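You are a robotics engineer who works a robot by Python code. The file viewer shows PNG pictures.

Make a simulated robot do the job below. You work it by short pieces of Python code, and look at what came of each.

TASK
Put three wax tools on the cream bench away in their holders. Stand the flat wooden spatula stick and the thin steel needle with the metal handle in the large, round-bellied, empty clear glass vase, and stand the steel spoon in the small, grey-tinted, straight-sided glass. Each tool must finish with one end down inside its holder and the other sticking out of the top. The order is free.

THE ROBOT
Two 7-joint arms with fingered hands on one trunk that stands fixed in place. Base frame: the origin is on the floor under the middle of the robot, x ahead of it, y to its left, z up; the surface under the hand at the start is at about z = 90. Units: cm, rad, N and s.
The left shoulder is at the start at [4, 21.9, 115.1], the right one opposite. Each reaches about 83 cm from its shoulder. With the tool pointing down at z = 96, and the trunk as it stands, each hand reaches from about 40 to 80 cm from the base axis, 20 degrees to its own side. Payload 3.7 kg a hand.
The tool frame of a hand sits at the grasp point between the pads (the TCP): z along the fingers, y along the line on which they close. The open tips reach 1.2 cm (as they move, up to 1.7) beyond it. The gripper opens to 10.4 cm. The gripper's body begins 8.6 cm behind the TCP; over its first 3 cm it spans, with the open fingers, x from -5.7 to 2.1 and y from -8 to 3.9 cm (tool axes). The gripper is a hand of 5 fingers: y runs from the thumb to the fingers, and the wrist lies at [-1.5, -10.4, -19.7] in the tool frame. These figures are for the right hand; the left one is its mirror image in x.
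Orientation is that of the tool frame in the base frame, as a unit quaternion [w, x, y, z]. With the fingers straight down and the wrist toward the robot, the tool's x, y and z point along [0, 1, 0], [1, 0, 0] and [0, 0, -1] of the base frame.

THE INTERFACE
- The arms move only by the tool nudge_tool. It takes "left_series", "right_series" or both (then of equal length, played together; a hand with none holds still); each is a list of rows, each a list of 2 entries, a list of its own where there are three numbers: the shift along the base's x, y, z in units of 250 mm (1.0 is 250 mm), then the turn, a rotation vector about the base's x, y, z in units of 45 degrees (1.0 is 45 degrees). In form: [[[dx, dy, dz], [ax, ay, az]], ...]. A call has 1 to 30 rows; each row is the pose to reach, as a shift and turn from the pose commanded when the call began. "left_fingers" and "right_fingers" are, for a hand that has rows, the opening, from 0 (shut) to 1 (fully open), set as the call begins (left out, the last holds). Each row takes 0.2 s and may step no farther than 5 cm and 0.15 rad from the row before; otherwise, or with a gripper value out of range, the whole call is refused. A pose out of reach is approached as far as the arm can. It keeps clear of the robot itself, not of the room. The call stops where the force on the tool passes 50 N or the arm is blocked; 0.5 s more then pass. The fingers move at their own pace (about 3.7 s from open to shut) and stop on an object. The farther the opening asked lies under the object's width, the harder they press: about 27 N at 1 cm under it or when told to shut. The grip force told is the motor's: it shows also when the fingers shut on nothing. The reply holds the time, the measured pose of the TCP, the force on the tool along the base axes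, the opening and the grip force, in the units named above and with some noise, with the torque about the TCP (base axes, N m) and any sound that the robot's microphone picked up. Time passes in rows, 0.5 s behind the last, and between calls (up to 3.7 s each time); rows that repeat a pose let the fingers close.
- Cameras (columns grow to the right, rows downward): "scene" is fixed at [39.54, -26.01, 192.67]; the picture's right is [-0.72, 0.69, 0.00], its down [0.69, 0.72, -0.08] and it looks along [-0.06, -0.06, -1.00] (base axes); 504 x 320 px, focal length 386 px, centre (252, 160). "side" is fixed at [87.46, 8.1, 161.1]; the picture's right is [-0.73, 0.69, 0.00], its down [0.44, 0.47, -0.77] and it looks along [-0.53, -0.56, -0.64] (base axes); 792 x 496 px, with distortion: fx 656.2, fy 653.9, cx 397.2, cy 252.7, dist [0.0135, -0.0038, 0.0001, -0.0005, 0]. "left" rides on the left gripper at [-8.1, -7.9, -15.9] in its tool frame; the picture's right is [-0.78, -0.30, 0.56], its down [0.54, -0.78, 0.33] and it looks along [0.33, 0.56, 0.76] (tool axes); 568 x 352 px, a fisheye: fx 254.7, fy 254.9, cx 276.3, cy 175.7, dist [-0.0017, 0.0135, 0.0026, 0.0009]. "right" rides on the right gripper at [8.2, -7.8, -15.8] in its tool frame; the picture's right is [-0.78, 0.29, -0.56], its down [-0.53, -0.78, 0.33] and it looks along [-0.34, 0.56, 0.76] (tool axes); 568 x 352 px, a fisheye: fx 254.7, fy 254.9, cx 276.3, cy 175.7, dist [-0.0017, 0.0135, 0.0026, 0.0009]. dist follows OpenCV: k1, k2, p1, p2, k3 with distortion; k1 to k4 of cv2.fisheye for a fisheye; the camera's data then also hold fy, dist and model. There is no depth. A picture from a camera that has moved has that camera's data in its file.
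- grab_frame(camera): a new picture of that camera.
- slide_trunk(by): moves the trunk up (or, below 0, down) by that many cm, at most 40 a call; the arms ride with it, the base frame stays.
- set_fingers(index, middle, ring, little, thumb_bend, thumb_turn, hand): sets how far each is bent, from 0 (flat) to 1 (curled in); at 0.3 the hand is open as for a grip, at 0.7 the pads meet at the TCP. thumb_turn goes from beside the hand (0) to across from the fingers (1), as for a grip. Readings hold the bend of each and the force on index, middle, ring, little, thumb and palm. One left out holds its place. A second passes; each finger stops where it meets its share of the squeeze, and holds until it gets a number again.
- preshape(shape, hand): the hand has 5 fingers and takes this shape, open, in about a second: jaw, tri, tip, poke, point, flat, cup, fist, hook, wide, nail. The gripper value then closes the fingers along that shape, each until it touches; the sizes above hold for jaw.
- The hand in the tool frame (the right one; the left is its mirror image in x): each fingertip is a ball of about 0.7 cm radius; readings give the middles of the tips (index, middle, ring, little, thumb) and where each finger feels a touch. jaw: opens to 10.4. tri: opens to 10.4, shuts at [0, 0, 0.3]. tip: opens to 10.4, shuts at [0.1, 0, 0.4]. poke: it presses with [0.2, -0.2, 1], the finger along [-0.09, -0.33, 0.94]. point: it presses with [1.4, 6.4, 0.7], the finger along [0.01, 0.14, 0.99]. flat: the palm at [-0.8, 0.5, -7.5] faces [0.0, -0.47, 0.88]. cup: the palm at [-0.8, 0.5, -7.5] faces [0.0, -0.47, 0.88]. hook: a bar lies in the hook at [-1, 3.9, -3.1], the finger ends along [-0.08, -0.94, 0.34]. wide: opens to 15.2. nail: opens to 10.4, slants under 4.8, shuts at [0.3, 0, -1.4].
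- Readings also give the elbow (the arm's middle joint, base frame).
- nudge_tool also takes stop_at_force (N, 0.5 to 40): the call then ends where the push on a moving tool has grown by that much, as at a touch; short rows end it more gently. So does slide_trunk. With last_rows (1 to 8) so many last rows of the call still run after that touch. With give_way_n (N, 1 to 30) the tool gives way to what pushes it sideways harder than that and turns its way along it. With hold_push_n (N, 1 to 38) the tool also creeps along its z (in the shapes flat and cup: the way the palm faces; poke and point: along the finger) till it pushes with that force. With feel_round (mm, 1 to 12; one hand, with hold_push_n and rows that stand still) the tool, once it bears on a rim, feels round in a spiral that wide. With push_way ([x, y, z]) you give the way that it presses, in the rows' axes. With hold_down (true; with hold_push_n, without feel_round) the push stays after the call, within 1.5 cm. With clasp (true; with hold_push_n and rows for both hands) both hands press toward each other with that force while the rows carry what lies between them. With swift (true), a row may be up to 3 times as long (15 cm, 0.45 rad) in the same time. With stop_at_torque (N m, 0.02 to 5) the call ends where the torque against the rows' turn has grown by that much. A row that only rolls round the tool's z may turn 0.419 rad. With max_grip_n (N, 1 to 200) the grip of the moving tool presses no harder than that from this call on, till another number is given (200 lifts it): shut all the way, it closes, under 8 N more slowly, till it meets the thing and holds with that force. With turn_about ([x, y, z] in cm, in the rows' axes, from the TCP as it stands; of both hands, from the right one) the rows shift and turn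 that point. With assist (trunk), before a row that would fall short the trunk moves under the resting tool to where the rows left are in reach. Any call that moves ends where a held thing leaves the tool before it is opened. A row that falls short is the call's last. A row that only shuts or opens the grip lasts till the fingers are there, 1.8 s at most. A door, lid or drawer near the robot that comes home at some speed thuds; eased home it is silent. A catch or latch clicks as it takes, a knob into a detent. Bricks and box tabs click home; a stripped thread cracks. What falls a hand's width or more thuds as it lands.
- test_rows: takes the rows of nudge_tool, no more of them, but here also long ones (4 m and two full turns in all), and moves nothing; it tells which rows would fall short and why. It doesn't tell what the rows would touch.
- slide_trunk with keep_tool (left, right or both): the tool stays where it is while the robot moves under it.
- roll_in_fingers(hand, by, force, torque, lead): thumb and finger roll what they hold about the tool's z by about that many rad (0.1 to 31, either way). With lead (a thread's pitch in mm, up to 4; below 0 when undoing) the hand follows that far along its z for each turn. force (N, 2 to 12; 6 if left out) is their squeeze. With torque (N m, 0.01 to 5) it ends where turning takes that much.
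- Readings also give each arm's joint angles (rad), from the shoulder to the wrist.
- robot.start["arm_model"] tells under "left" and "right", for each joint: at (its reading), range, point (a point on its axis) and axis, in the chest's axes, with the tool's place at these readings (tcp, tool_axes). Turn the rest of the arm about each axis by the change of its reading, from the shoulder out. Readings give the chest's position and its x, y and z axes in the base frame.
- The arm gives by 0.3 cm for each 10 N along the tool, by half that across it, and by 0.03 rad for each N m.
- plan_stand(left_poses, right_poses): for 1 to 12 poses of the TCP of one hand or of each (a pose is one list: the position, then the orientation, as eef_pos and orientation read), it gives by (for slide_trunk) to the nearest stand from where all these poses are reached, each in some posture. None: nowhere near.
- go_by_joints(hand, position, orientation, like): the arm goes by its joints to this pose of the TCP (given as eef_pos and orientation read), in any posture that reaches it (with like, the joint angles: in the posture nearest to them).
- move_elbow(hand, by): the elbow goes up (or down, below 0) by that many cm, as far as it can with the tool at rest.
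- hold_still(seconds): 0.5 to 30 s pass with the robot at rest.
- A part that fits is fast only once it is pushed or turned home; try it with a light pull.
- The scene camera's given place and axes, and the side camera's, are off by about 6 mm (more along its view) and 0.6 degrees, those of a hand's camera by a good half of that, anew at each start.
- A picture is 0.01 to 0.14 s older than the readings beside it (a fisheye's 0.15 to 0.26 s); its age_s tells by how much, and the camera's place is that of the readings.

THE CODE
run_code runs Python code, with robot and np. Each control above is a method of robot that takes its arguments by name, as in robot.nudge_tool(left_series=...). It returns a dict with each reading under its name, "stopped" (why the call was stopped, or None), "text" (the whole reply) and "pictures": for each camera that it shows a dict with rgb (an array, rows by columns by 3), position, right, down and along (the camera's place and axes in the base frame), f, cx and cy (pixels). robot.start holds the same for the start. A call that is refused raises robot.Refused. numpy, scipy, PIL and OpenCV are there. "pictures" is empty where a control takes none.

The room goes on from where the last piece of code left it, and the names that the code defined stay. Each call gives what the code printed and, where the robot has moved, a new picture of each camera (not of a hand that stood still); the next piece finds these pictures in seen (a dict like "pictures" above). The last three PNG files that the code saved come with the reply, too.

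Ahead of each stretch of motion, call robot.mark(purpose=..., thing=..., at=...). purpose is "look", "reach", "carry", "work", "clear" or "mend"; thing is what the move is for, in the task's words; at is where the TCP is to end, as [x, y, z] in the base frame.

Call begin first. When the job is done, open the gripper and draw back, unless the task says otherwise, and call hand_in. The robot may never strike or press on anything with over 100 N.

Request:
begin()

```text
The code runs in /workdir/runs/start0.
time_s: 0.0
left_eef_pos: [42.27, -5.95, 119.2]
left_orientation: [-0.001, 0.707, 0.707, 0.0]
left_force: [0.5, 0.0, -0.1]
left_ft_torque: [-0.05, -0.01, 0.01]
left_opening: 10.35
left_grasp_force: 0.1
left_shape: jaw
left_bend: [0.3, 0.3, 0.3, 0.3, 0.3, 0.97]
left_finger forces: [0.0, 0.0, 0.1, 0.0, 0.1, 0.0]
left_fingertips: [[-0.63, 5.77, 0.28], [1.04, 5.93, 0.38], [2.89, 6.03, 0.01], [4.22, 5.66, -1.91], [0.03, -5.87, 0.22]]
left_joint angles: [2.295, 0.152, -1.581, 1.62, 1.648, -1.567, 1.468]
left_elbow: [27.96, 24.78, 135.96]
right_eef_pos: [35.24, -38.12, 113.94]
right_orientation: [-0.002, 0.706, 0.708, 0.001]
right_force: [-0.1, 0.4, -0.7]
right_ft_torque: [0.0, 0.01, 0.02]
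right_opening: 10.41
right_grasp_force: 0.1
right_shape: jaw
right_bend: [0.3, 0.3, 0.3, 0.3, 0.3, 0.97]
right_finger forces: [0.1, 0.0, 0.0, 0.0, 0.0, 0.0]
right_fingertips: [[0.66, 5.78, 0.29], [-1.08, 5.89, 0.42], [-2.78, 5.89, -0.03], [-4.27, 5.65, -1.88], [0.0, -5.87, 0.17]]
right_joint angles: [0.602, 1.641, 0.091, 2.136, 1.655, -1.573, 0.569]
right_elbow: [4.17, -53.47, 118.29]
trunk travel left (down, up): [-38.7, 8.4]
chest position: [0.14, -0.16, 114.97]
chest axes: [[1.0, 0.0004, -0.001], [-0.0004, 1.0, 0.0021], [0.001, -0.0021, 1.0]]
at 0 s; pictures: scene, right, left, side
```

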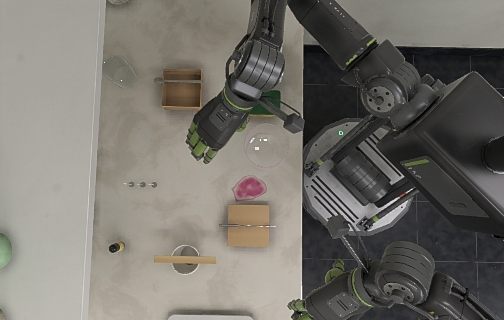

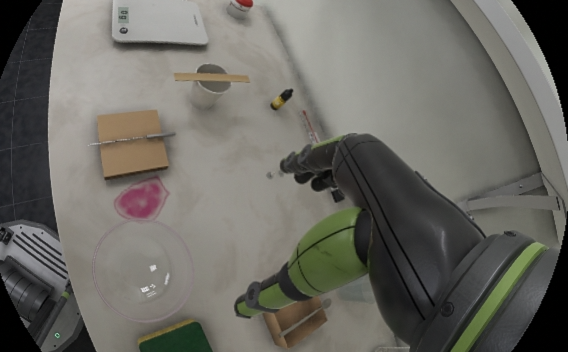

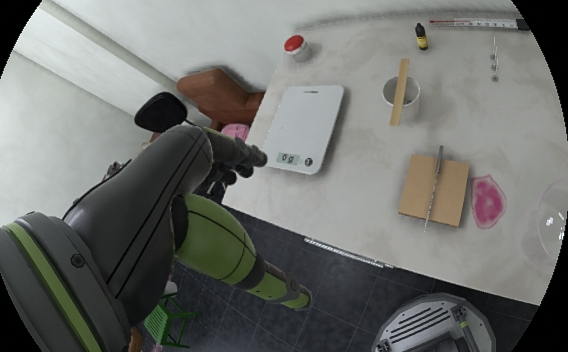

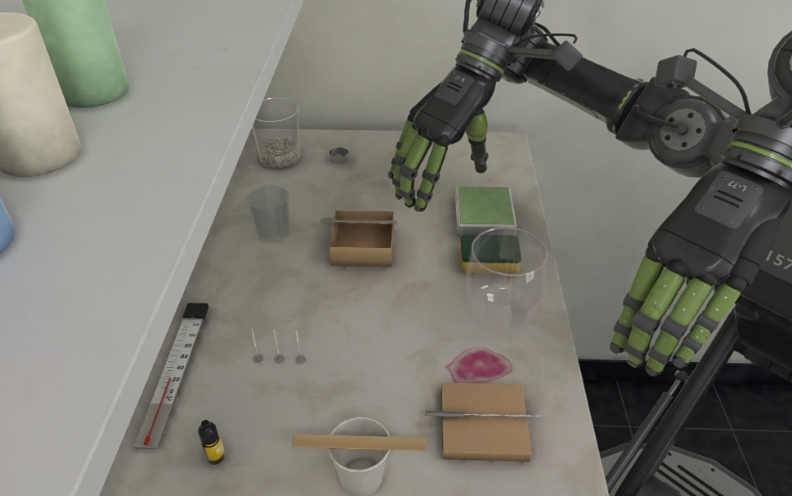

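```python
import cv2, json
from PIL import Image
st=robot.start
print(st.keys())
print(json.dumps(st['arm_model'],default=str)[:4000])
P=st['pictures']
for k,v in P.items():
    print(k,{a:(b if a!='rgb' else b.shape) for a,b in v.items()})
def save(pic,name,box=None,s=3):
    im=pic['rgb'] if isinstance(pic,dict) else pic
    im=np.asarray(im).astype(np.uint8)
    if box: im=im[box[1]:box[3],box[0]:box[2]]
    im=cv2.resize(im,None,fx=s,fy=s,interpolation=cv2.INTER_CUBIC)
    Image.fromarray(im).save(name)
save(P['scene'],'scene.png',s=3)
save(P['side'],'side.png',s=2)
save(P['right'],'right.png',s=3)
```

```text
dict_keys(['stopped', 'text', 'time_s', 'left_eef_pos', 'left_orientation', 'left_force', 'left_ft_torque', 'left_opening', 'left_grasp_force', 'left_shape', 'left_bend', 'left_finger forces', 'left_fingertips', 'left_joint angles', 'left_elbow', 'right_eef_pos', 'right_orientation', 'right_force', 'right_ft_torque', 'right_opening', 'right_grasp_force', 'right_shape', 'right_bend', 'right_finger forces', 'right_fingertips', 'right_joint angles', 'right_elbow', 'trunk travel left (down, up)', 'chest position', 'chest axes', 'pictures', 'arm_model'])
{"left": {"at": [2.29493, 0.15132, -1.58197, 1.61914, 1.64829, -1.56731, 1.46835], "range": [[-1.15192, 2.96706], [-0.40143, 2.56563], [-2.56563, 2.56563], [0.03491, 2.51327], [-2.86234, 2.86234], [-2.00713, 2.00713], [-3.00197, 3.00197]], "point": [[3.89, 15.31, 0.03], [3.89, 22.16, 0.02], [10.93, 23.61, 6.25], [27.6, 25.01, 20.99], [29.88, 15.9, 22.89], [31.55, -3.9, 24.13], [34.87, -3.92, 19.74]], "axis": [[0.0, -1.0, 0.0021], [-0.6633, 0.0016, 0.7484], [-0.7398, -0.1521, -0.6554], [0.662, 0.0094, -0.7495], [-0.0843, 0.9945, -0.062], [-0.7938, -0.1046, -0.5991], [-0.6026, 0.0023, 0.798]], "slides": [false, false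, false, false, false, false, false], "tcp": [42.02, -5.46, 4.42], "tool_axes": [[-0.0005, 1.0, -0.0032], [1.0, 0.0005, 0.001], [0.001, -0.0032, -1.0]]}, "right": {"at": [0.60249, 1.64131, 0.09093, 2.13646, 1.65527, -1.57324, 0.56933], "range": [[-1.15192, 2.96706], [-0.40143, 2.56563], [-2.56563, 2.56563], [0.03491, 2.51327], [-2.86234, 2.86234], [-2.00713, 2.00713], [-3.00197, 3.00197]], "point": [[3.89, -14.82, 0.09], [3.89, -21.67, 0.11], [3.51, -31.16, 0.68], [4.16, -53.29, 3.3], [11.19, -49.9, 8.84], [24.54, -39.12, 18.95], [27.86, -39.14, 14.56]], "axis": [[0.0, -1.0, 0.0021], [-0.8234, -0.0012, -0.5674], [-0.04, -0.9974, 0.0602], [-0.6385, 0.0719, 0.7663], [0.6703, 0.5411, 0.5078], [0.4307, -0.8409, 0.3276], [0.6027, -0.0022, -0.798]], "slides": [false, false, false, false, false, false, false], "tcp": [35.01, -37.68, -0.77], "tool_axes": [[-0.0006, 1.0, -0.0032], [1.0, 0.0006, 0.0011], [0.0011, -0.0032, -1.0]]}}
scene {'position': array([ 39.54, -26.01, 192.67]), 'right': array([-0.7221,  0.6918,  0.    ]), 'down': array([ 0.6894,  0.7197, -0.0827]), 'along': array([-0.0572, -0.0598, -0.9966]), 'f': 385.9, 'cx': 252.0, 'cy': 160.0, 'age_s': 0.122, 'rgb': (320, 504, 3)}
right {'position': array([ 27.46, -29.99, 129.87]), 'right': array([ 0.2972, -0.7765,  0.5557]), 'down': array([-0.777 , -0.5349, -0.3319]), 'along': array([ 0.5549, -0.3332, -0.7623]), 'f': 254.7, 'cx': 276.3, 'cy': 175.7, 'fy': 254.9, 'dist': array([-0.0017,  0.0135,  0.0026,  0.0009]), 'model': 'fisheye', 'age_s': 0.231, 'rgb': (352, 568, 3)}
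left {'position': array([ 34.3 , -14.17, 135.  ]), 'right': array([-0.2961, -0.7764, -0.5563]), 'down': array([-0.7773,  0.5344, -0.332 ]), 'along': array([ 0.555 ,  0.3342, -0.7618]), 'f': 254.7, 'cx': 276.3, 'cy': 175.7, 'fy': 254.9, 'dist': array([-0.0017,  0.0135,  0.0026,  0.0009]), 'model': 'fisheye', 'age_s': 0.21, 'rgb': (352, 568, 3)}
side {'position': array([ 87.46,   8.1 , 161.1 ]), 'right': array([-0.7278,  0.6858,  0.    ]), 'down': array([ 0.4404,  0.4674, -0.7665]), 'along': array([-0.5257, -0.5579, -0.6422]), 'f': 656.2, 'cx': 397.2, 'cy': 252.7, 'fy': 653.9, 'dist': array([ 0.0135, -0.0038,  0.0001, -0.0005,  0.    ]), 'model': 'radial', 'age_s': 0.127, 'rgb': (496, 792, 3)}
at 0 s; pictures: scene.png, side.png, right.png
```

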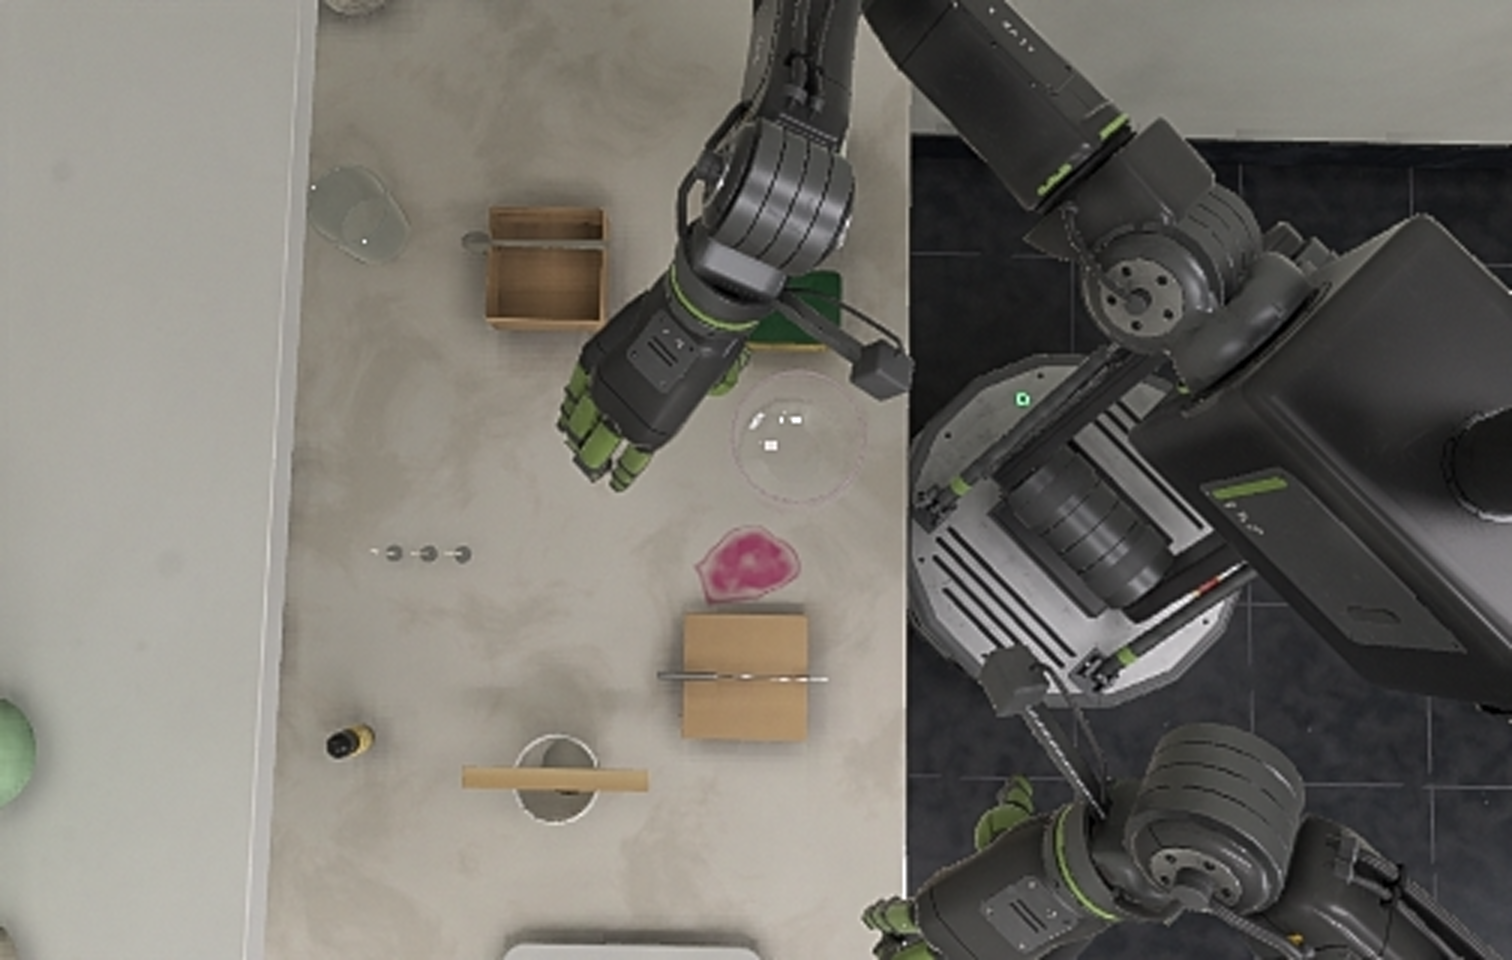

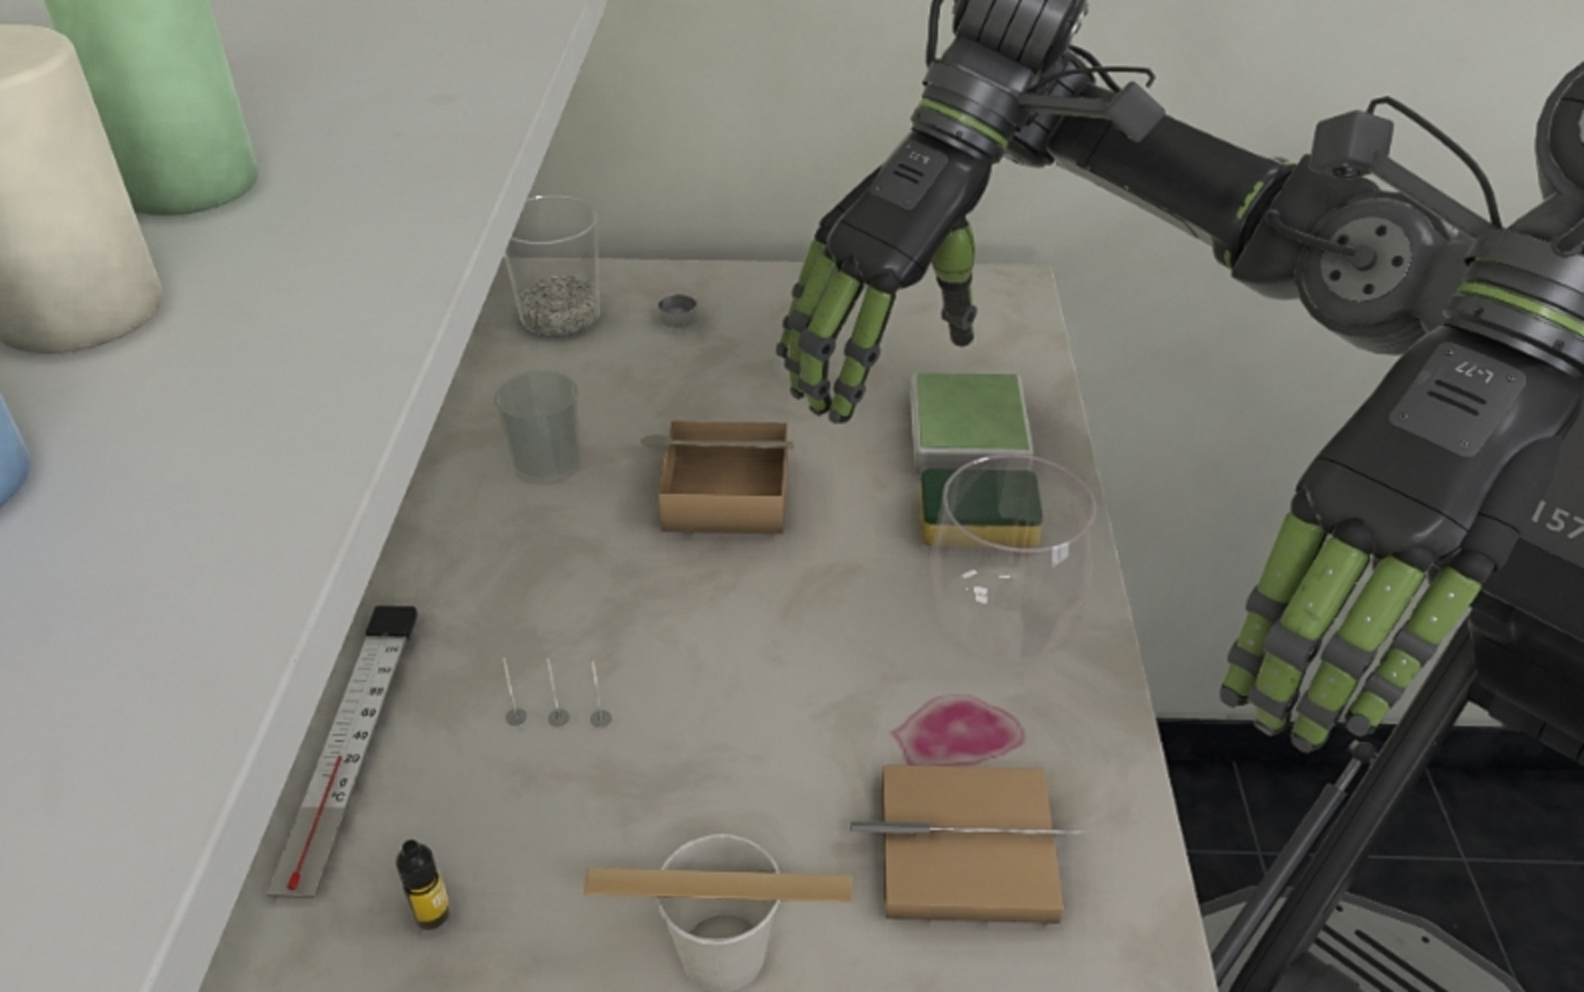

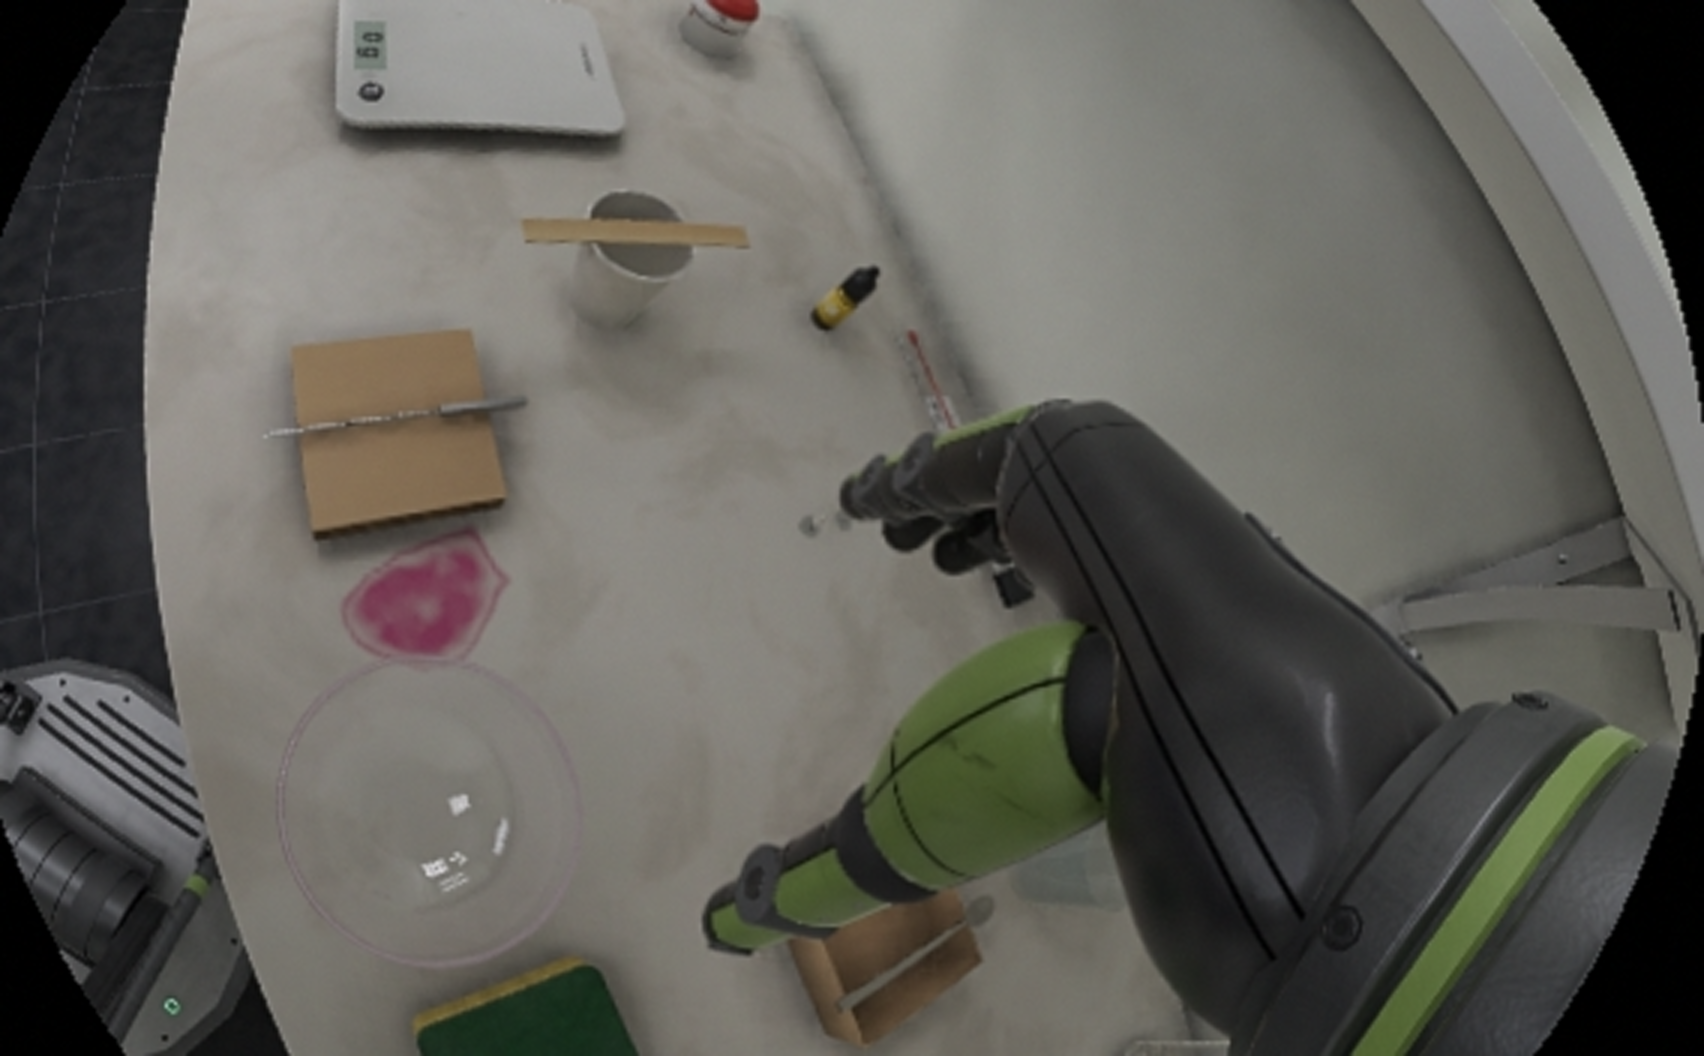

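```python
from scipy.spatial.transform import Rotation as Rot
from scipy.optimize import least_squares
def grab(cam,n=6):
    ims=[];
    for i in range(n):
        r=robot.grab_frame(camera=cam); p=r['pictures'][cam]; ims.append(p['rgb'].astype(float))
    p=dict(p); p['rgb']=np.mean(ims,0); return p
A={c:grab(c) for c in ['scene','side','left','right']}
print(robot.grab_frame(camera='scene')['text'])
def zoom(pic,box,s=8,gain=None,grid=10):
    im=np.asarray(pic['rgb'],float)[box[1]:box[3],box[0]:box[2]]
    if gain:
        m=np.median(im,axis=(0,1)); im=(im-m)*gain+128
    im=np.clip(cv2.resize(im,None,fx=s,fy=s,interpolation=cv2.INTER_CUBIC),0,255).astype(np.uint8).copy()
    for x in range((box[0]//grid+1)*grid,box[2],grid):
        X=int((x-box[0]+.5)*s); cv2.line(im,(X,0),(X,8),(255,255,0),1); cv2.putText(im,str(x),(X-12,20),0,0.4,(255,255,0),1)
        for y in range((box[1]//grid+1)*grid,box[3],grid):
            cv2.circle(im,(X,int((y-box[1]+.5)*s)),1,(0,255,255),-1)
    for y in range((box[1]//grid+1)*grid,box[3],grid):
        Y=int((y-box[1]+.5)*s); cv2.line(im,(0,Y),(8,Y),(255,255,0),1); cv2.putText(im,str(y),(10,Y+4),0,0.4,(255,255,0),1)
    return im
def out(im,name): Image.fromarray(im).save(name)
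out(zoom(A['side'],(235,170,415,280),8),'a.png')
out(zoom(A['side'],(280,370,560,496),5),'b.png')
out(zoom(A['left'],(360,20,568,280),5),'c.png')
```

```text
taken
at 0 s; pictures: a.png, b.png, c.png
```

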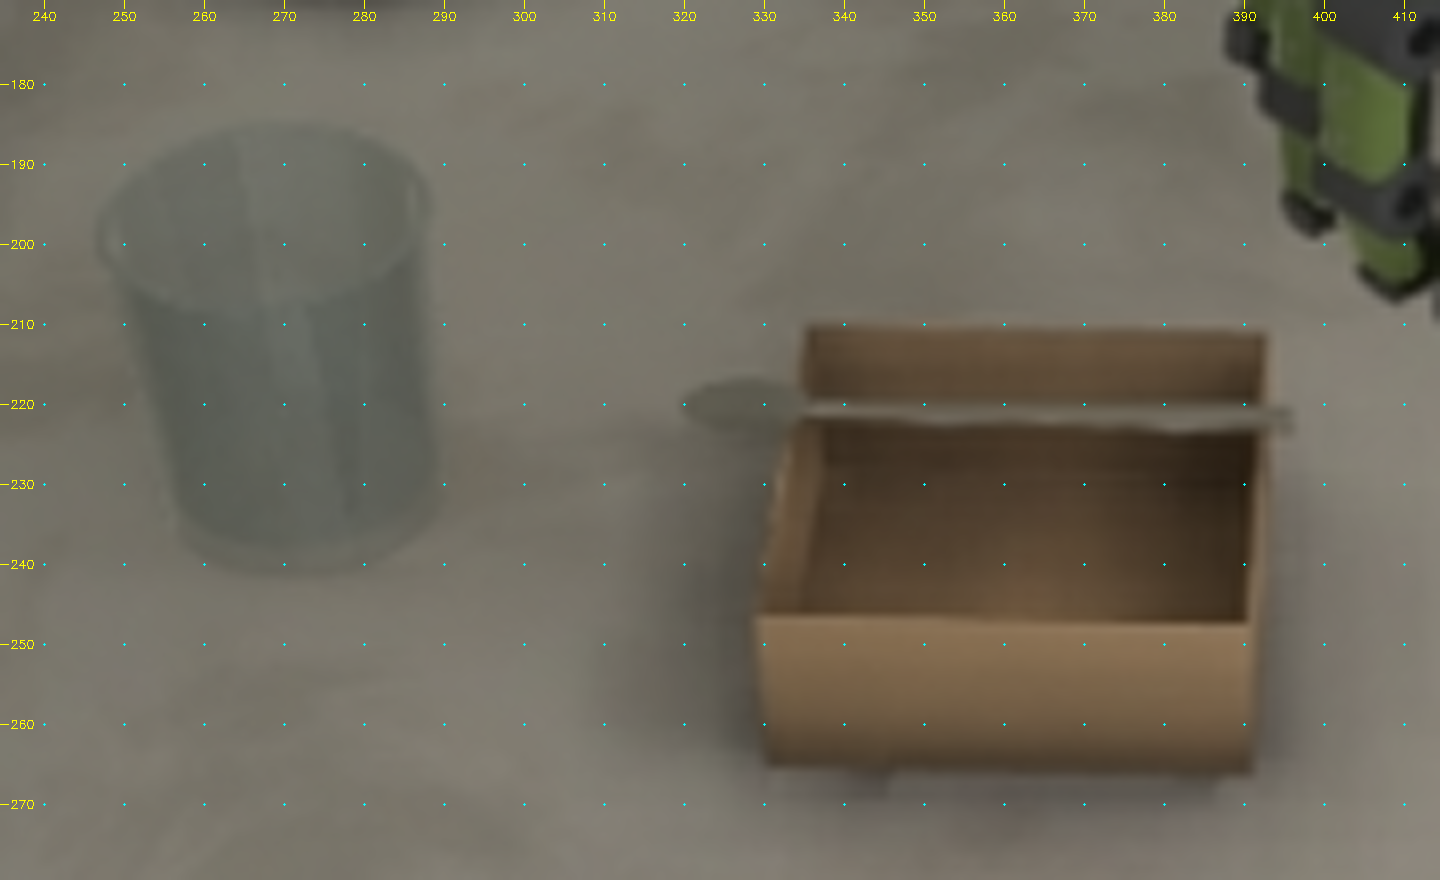

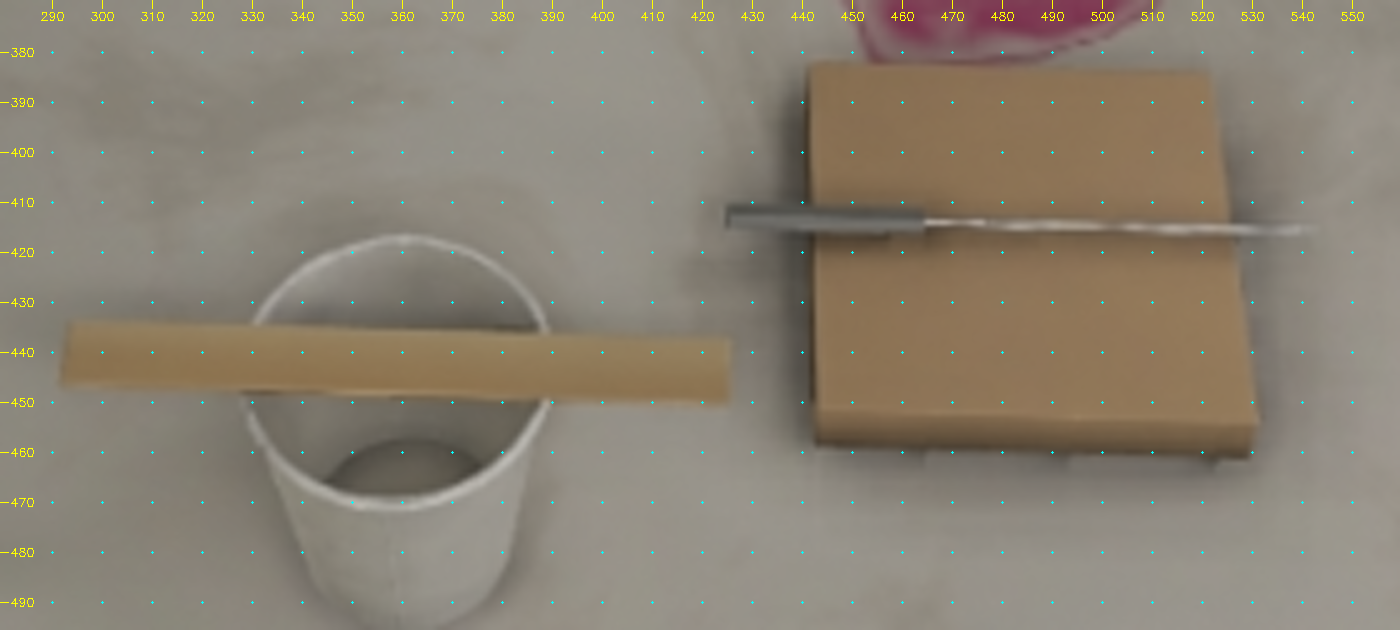

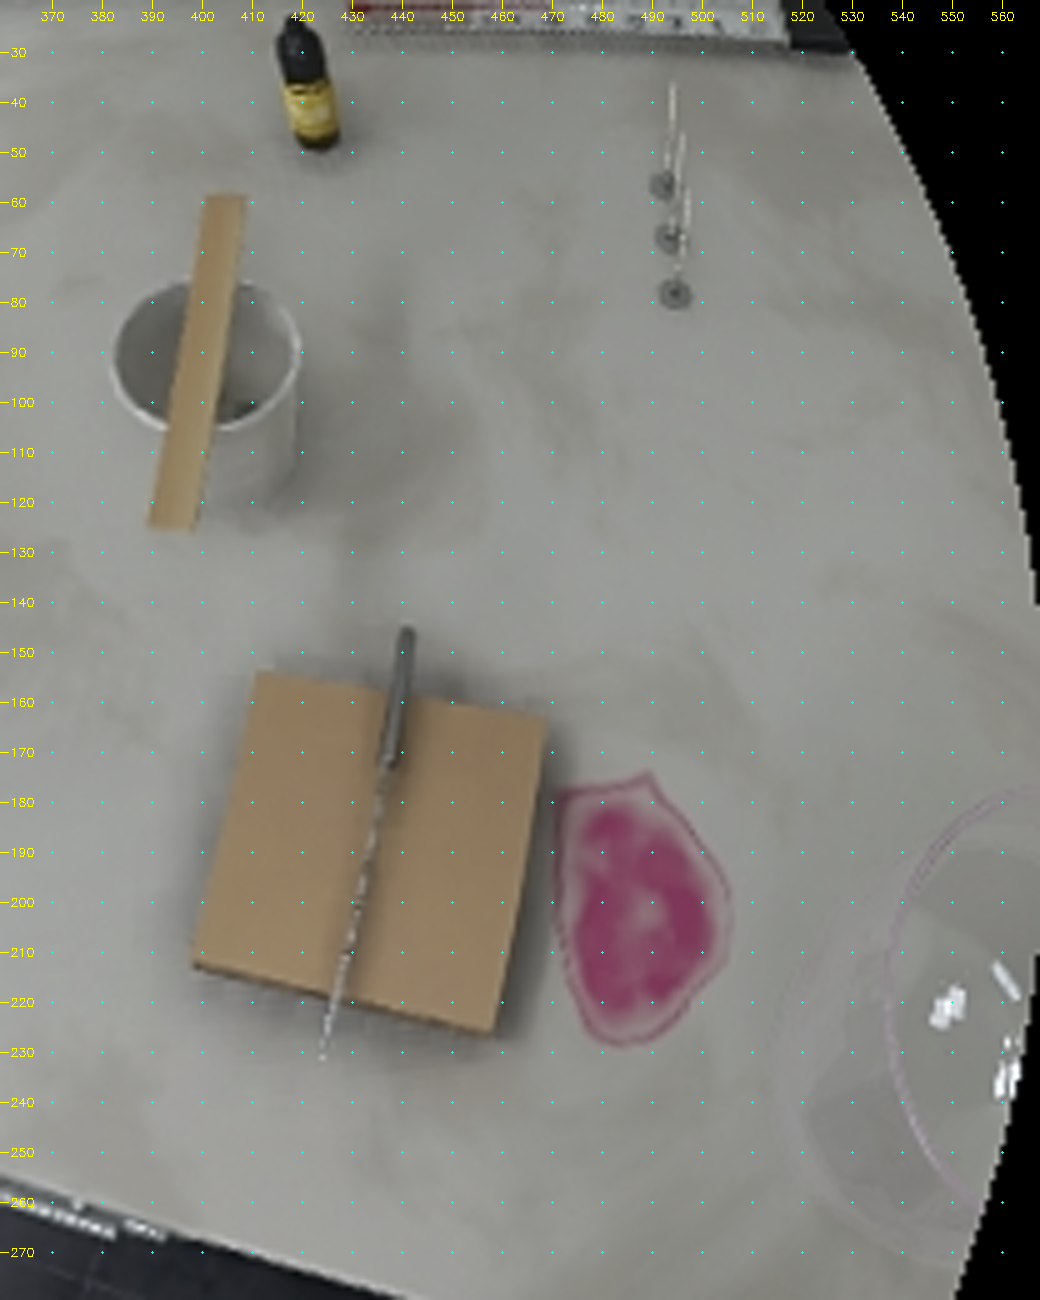

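```python
out(zoom(A['scene'],(95,45,305,135),7),'a.png')
out(zoom(A['scene'],(100,160,300,285),7),'b.png')
out(zoom(A['right'],(80,55,300,225),6),'c.png')
```

```text
at 0 s; pictures: a.png, b.png, c.png
```

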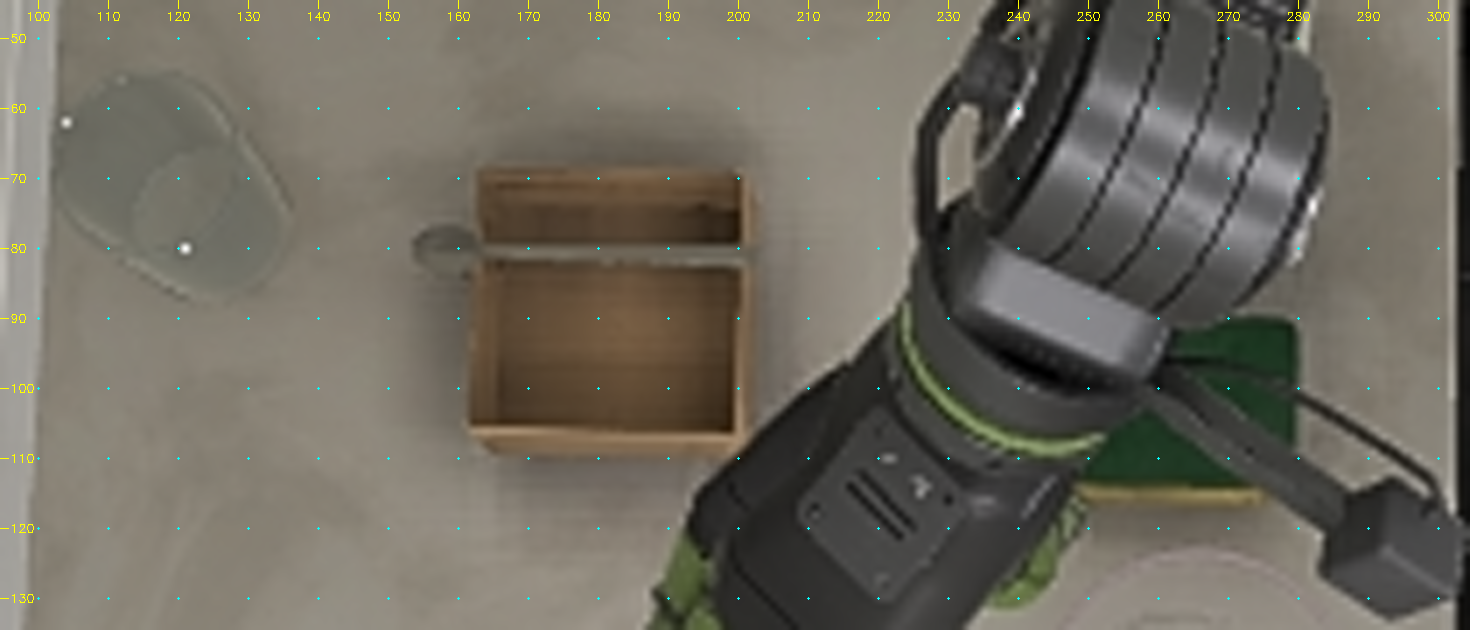

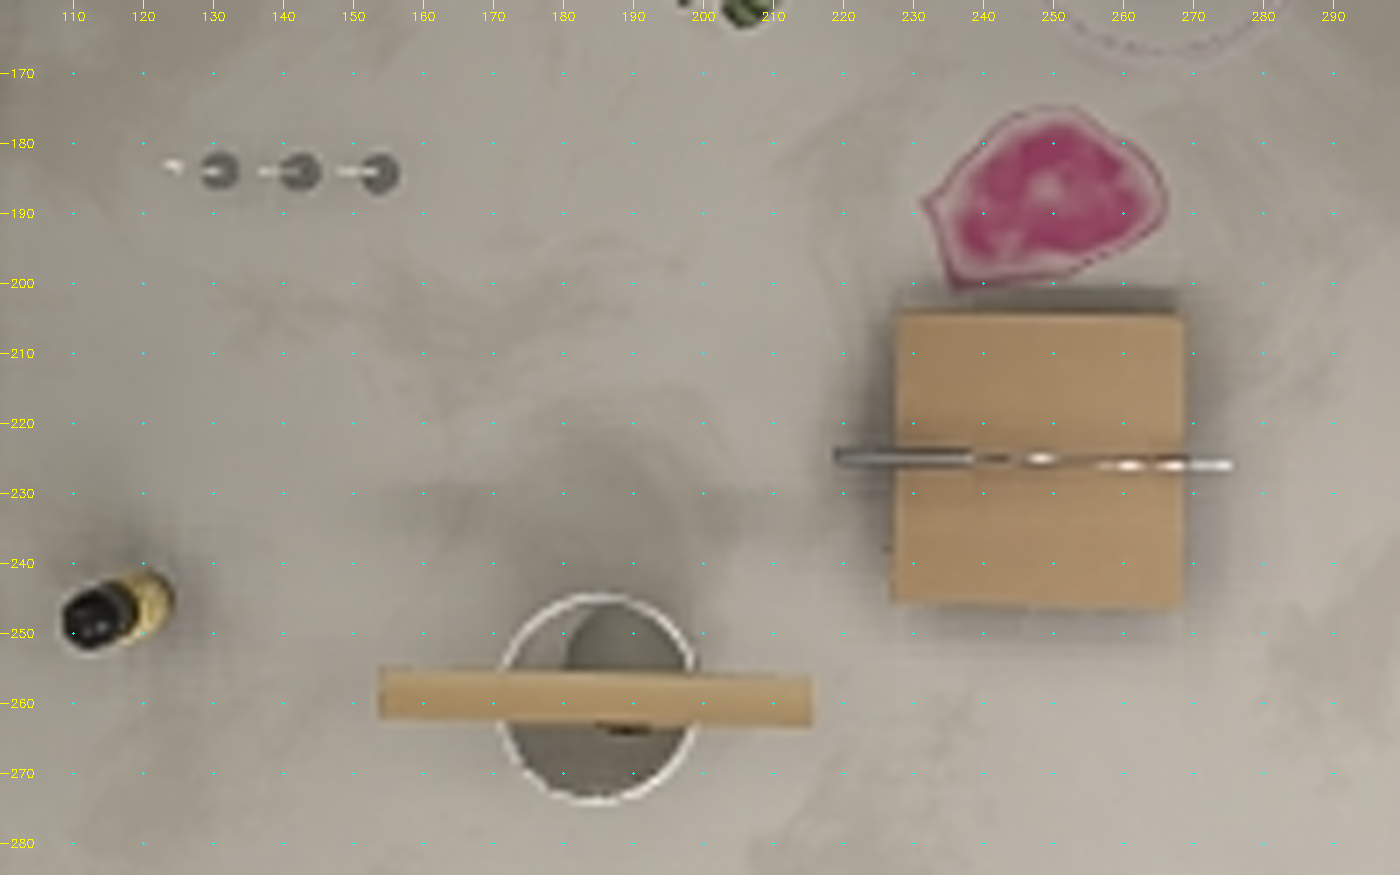

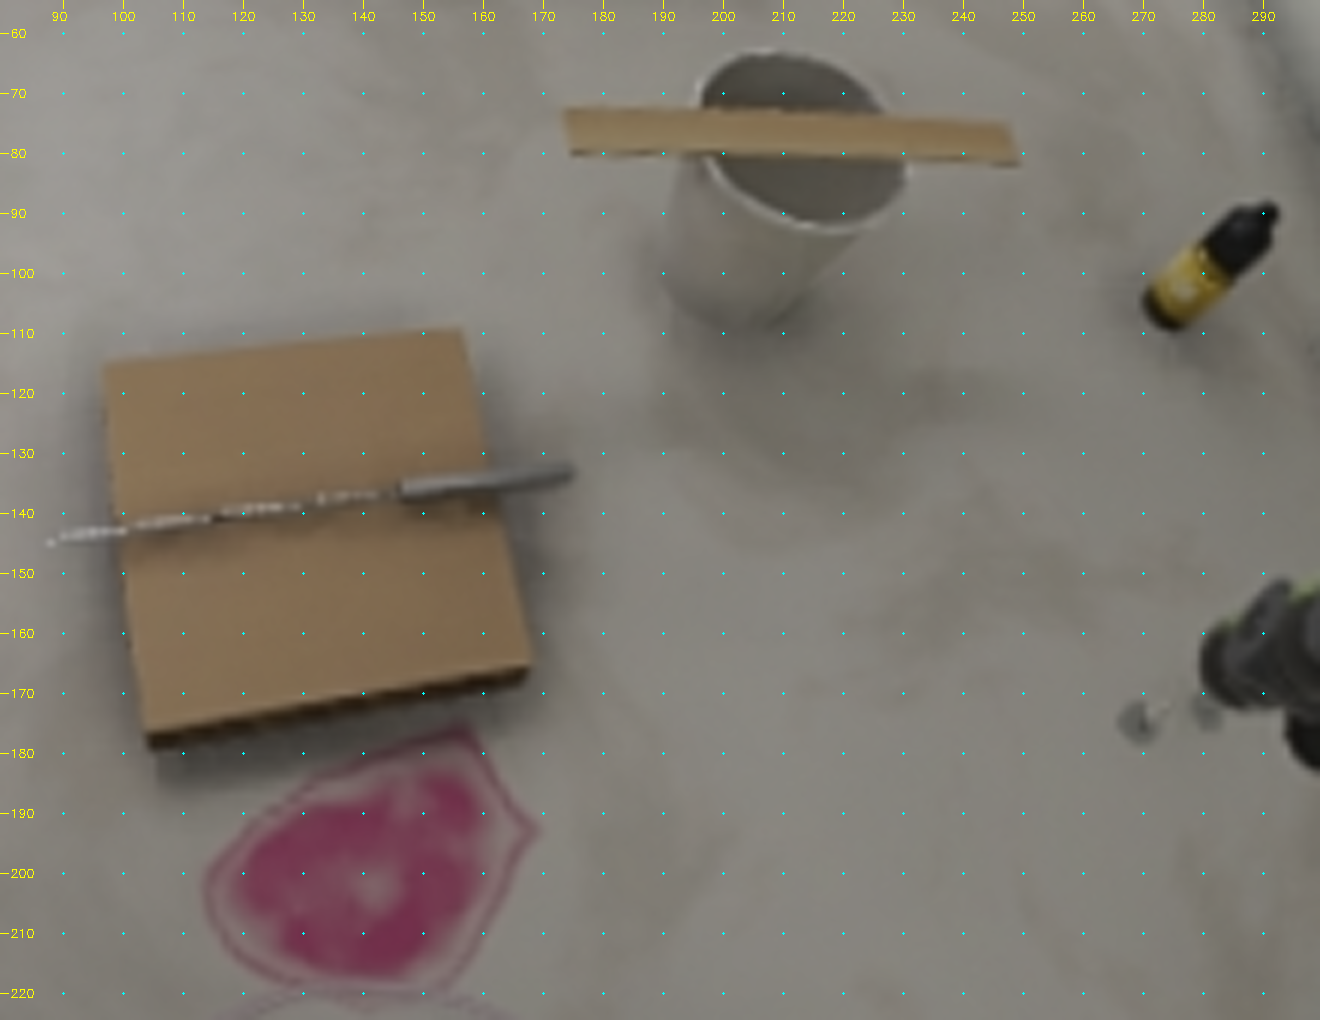

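```python
out(zoom(A['right'],(225,265,385,352),9),'a.png')
out(zoom(A['side'],(440,175,570,345),6,gain=2.5),'b.png')
out(zoom(A['right'],(80,205,220,352),7,gain=2.5),'c.png')
```

```text
at 0 s; pictures: a.png, b.png, c.png
```

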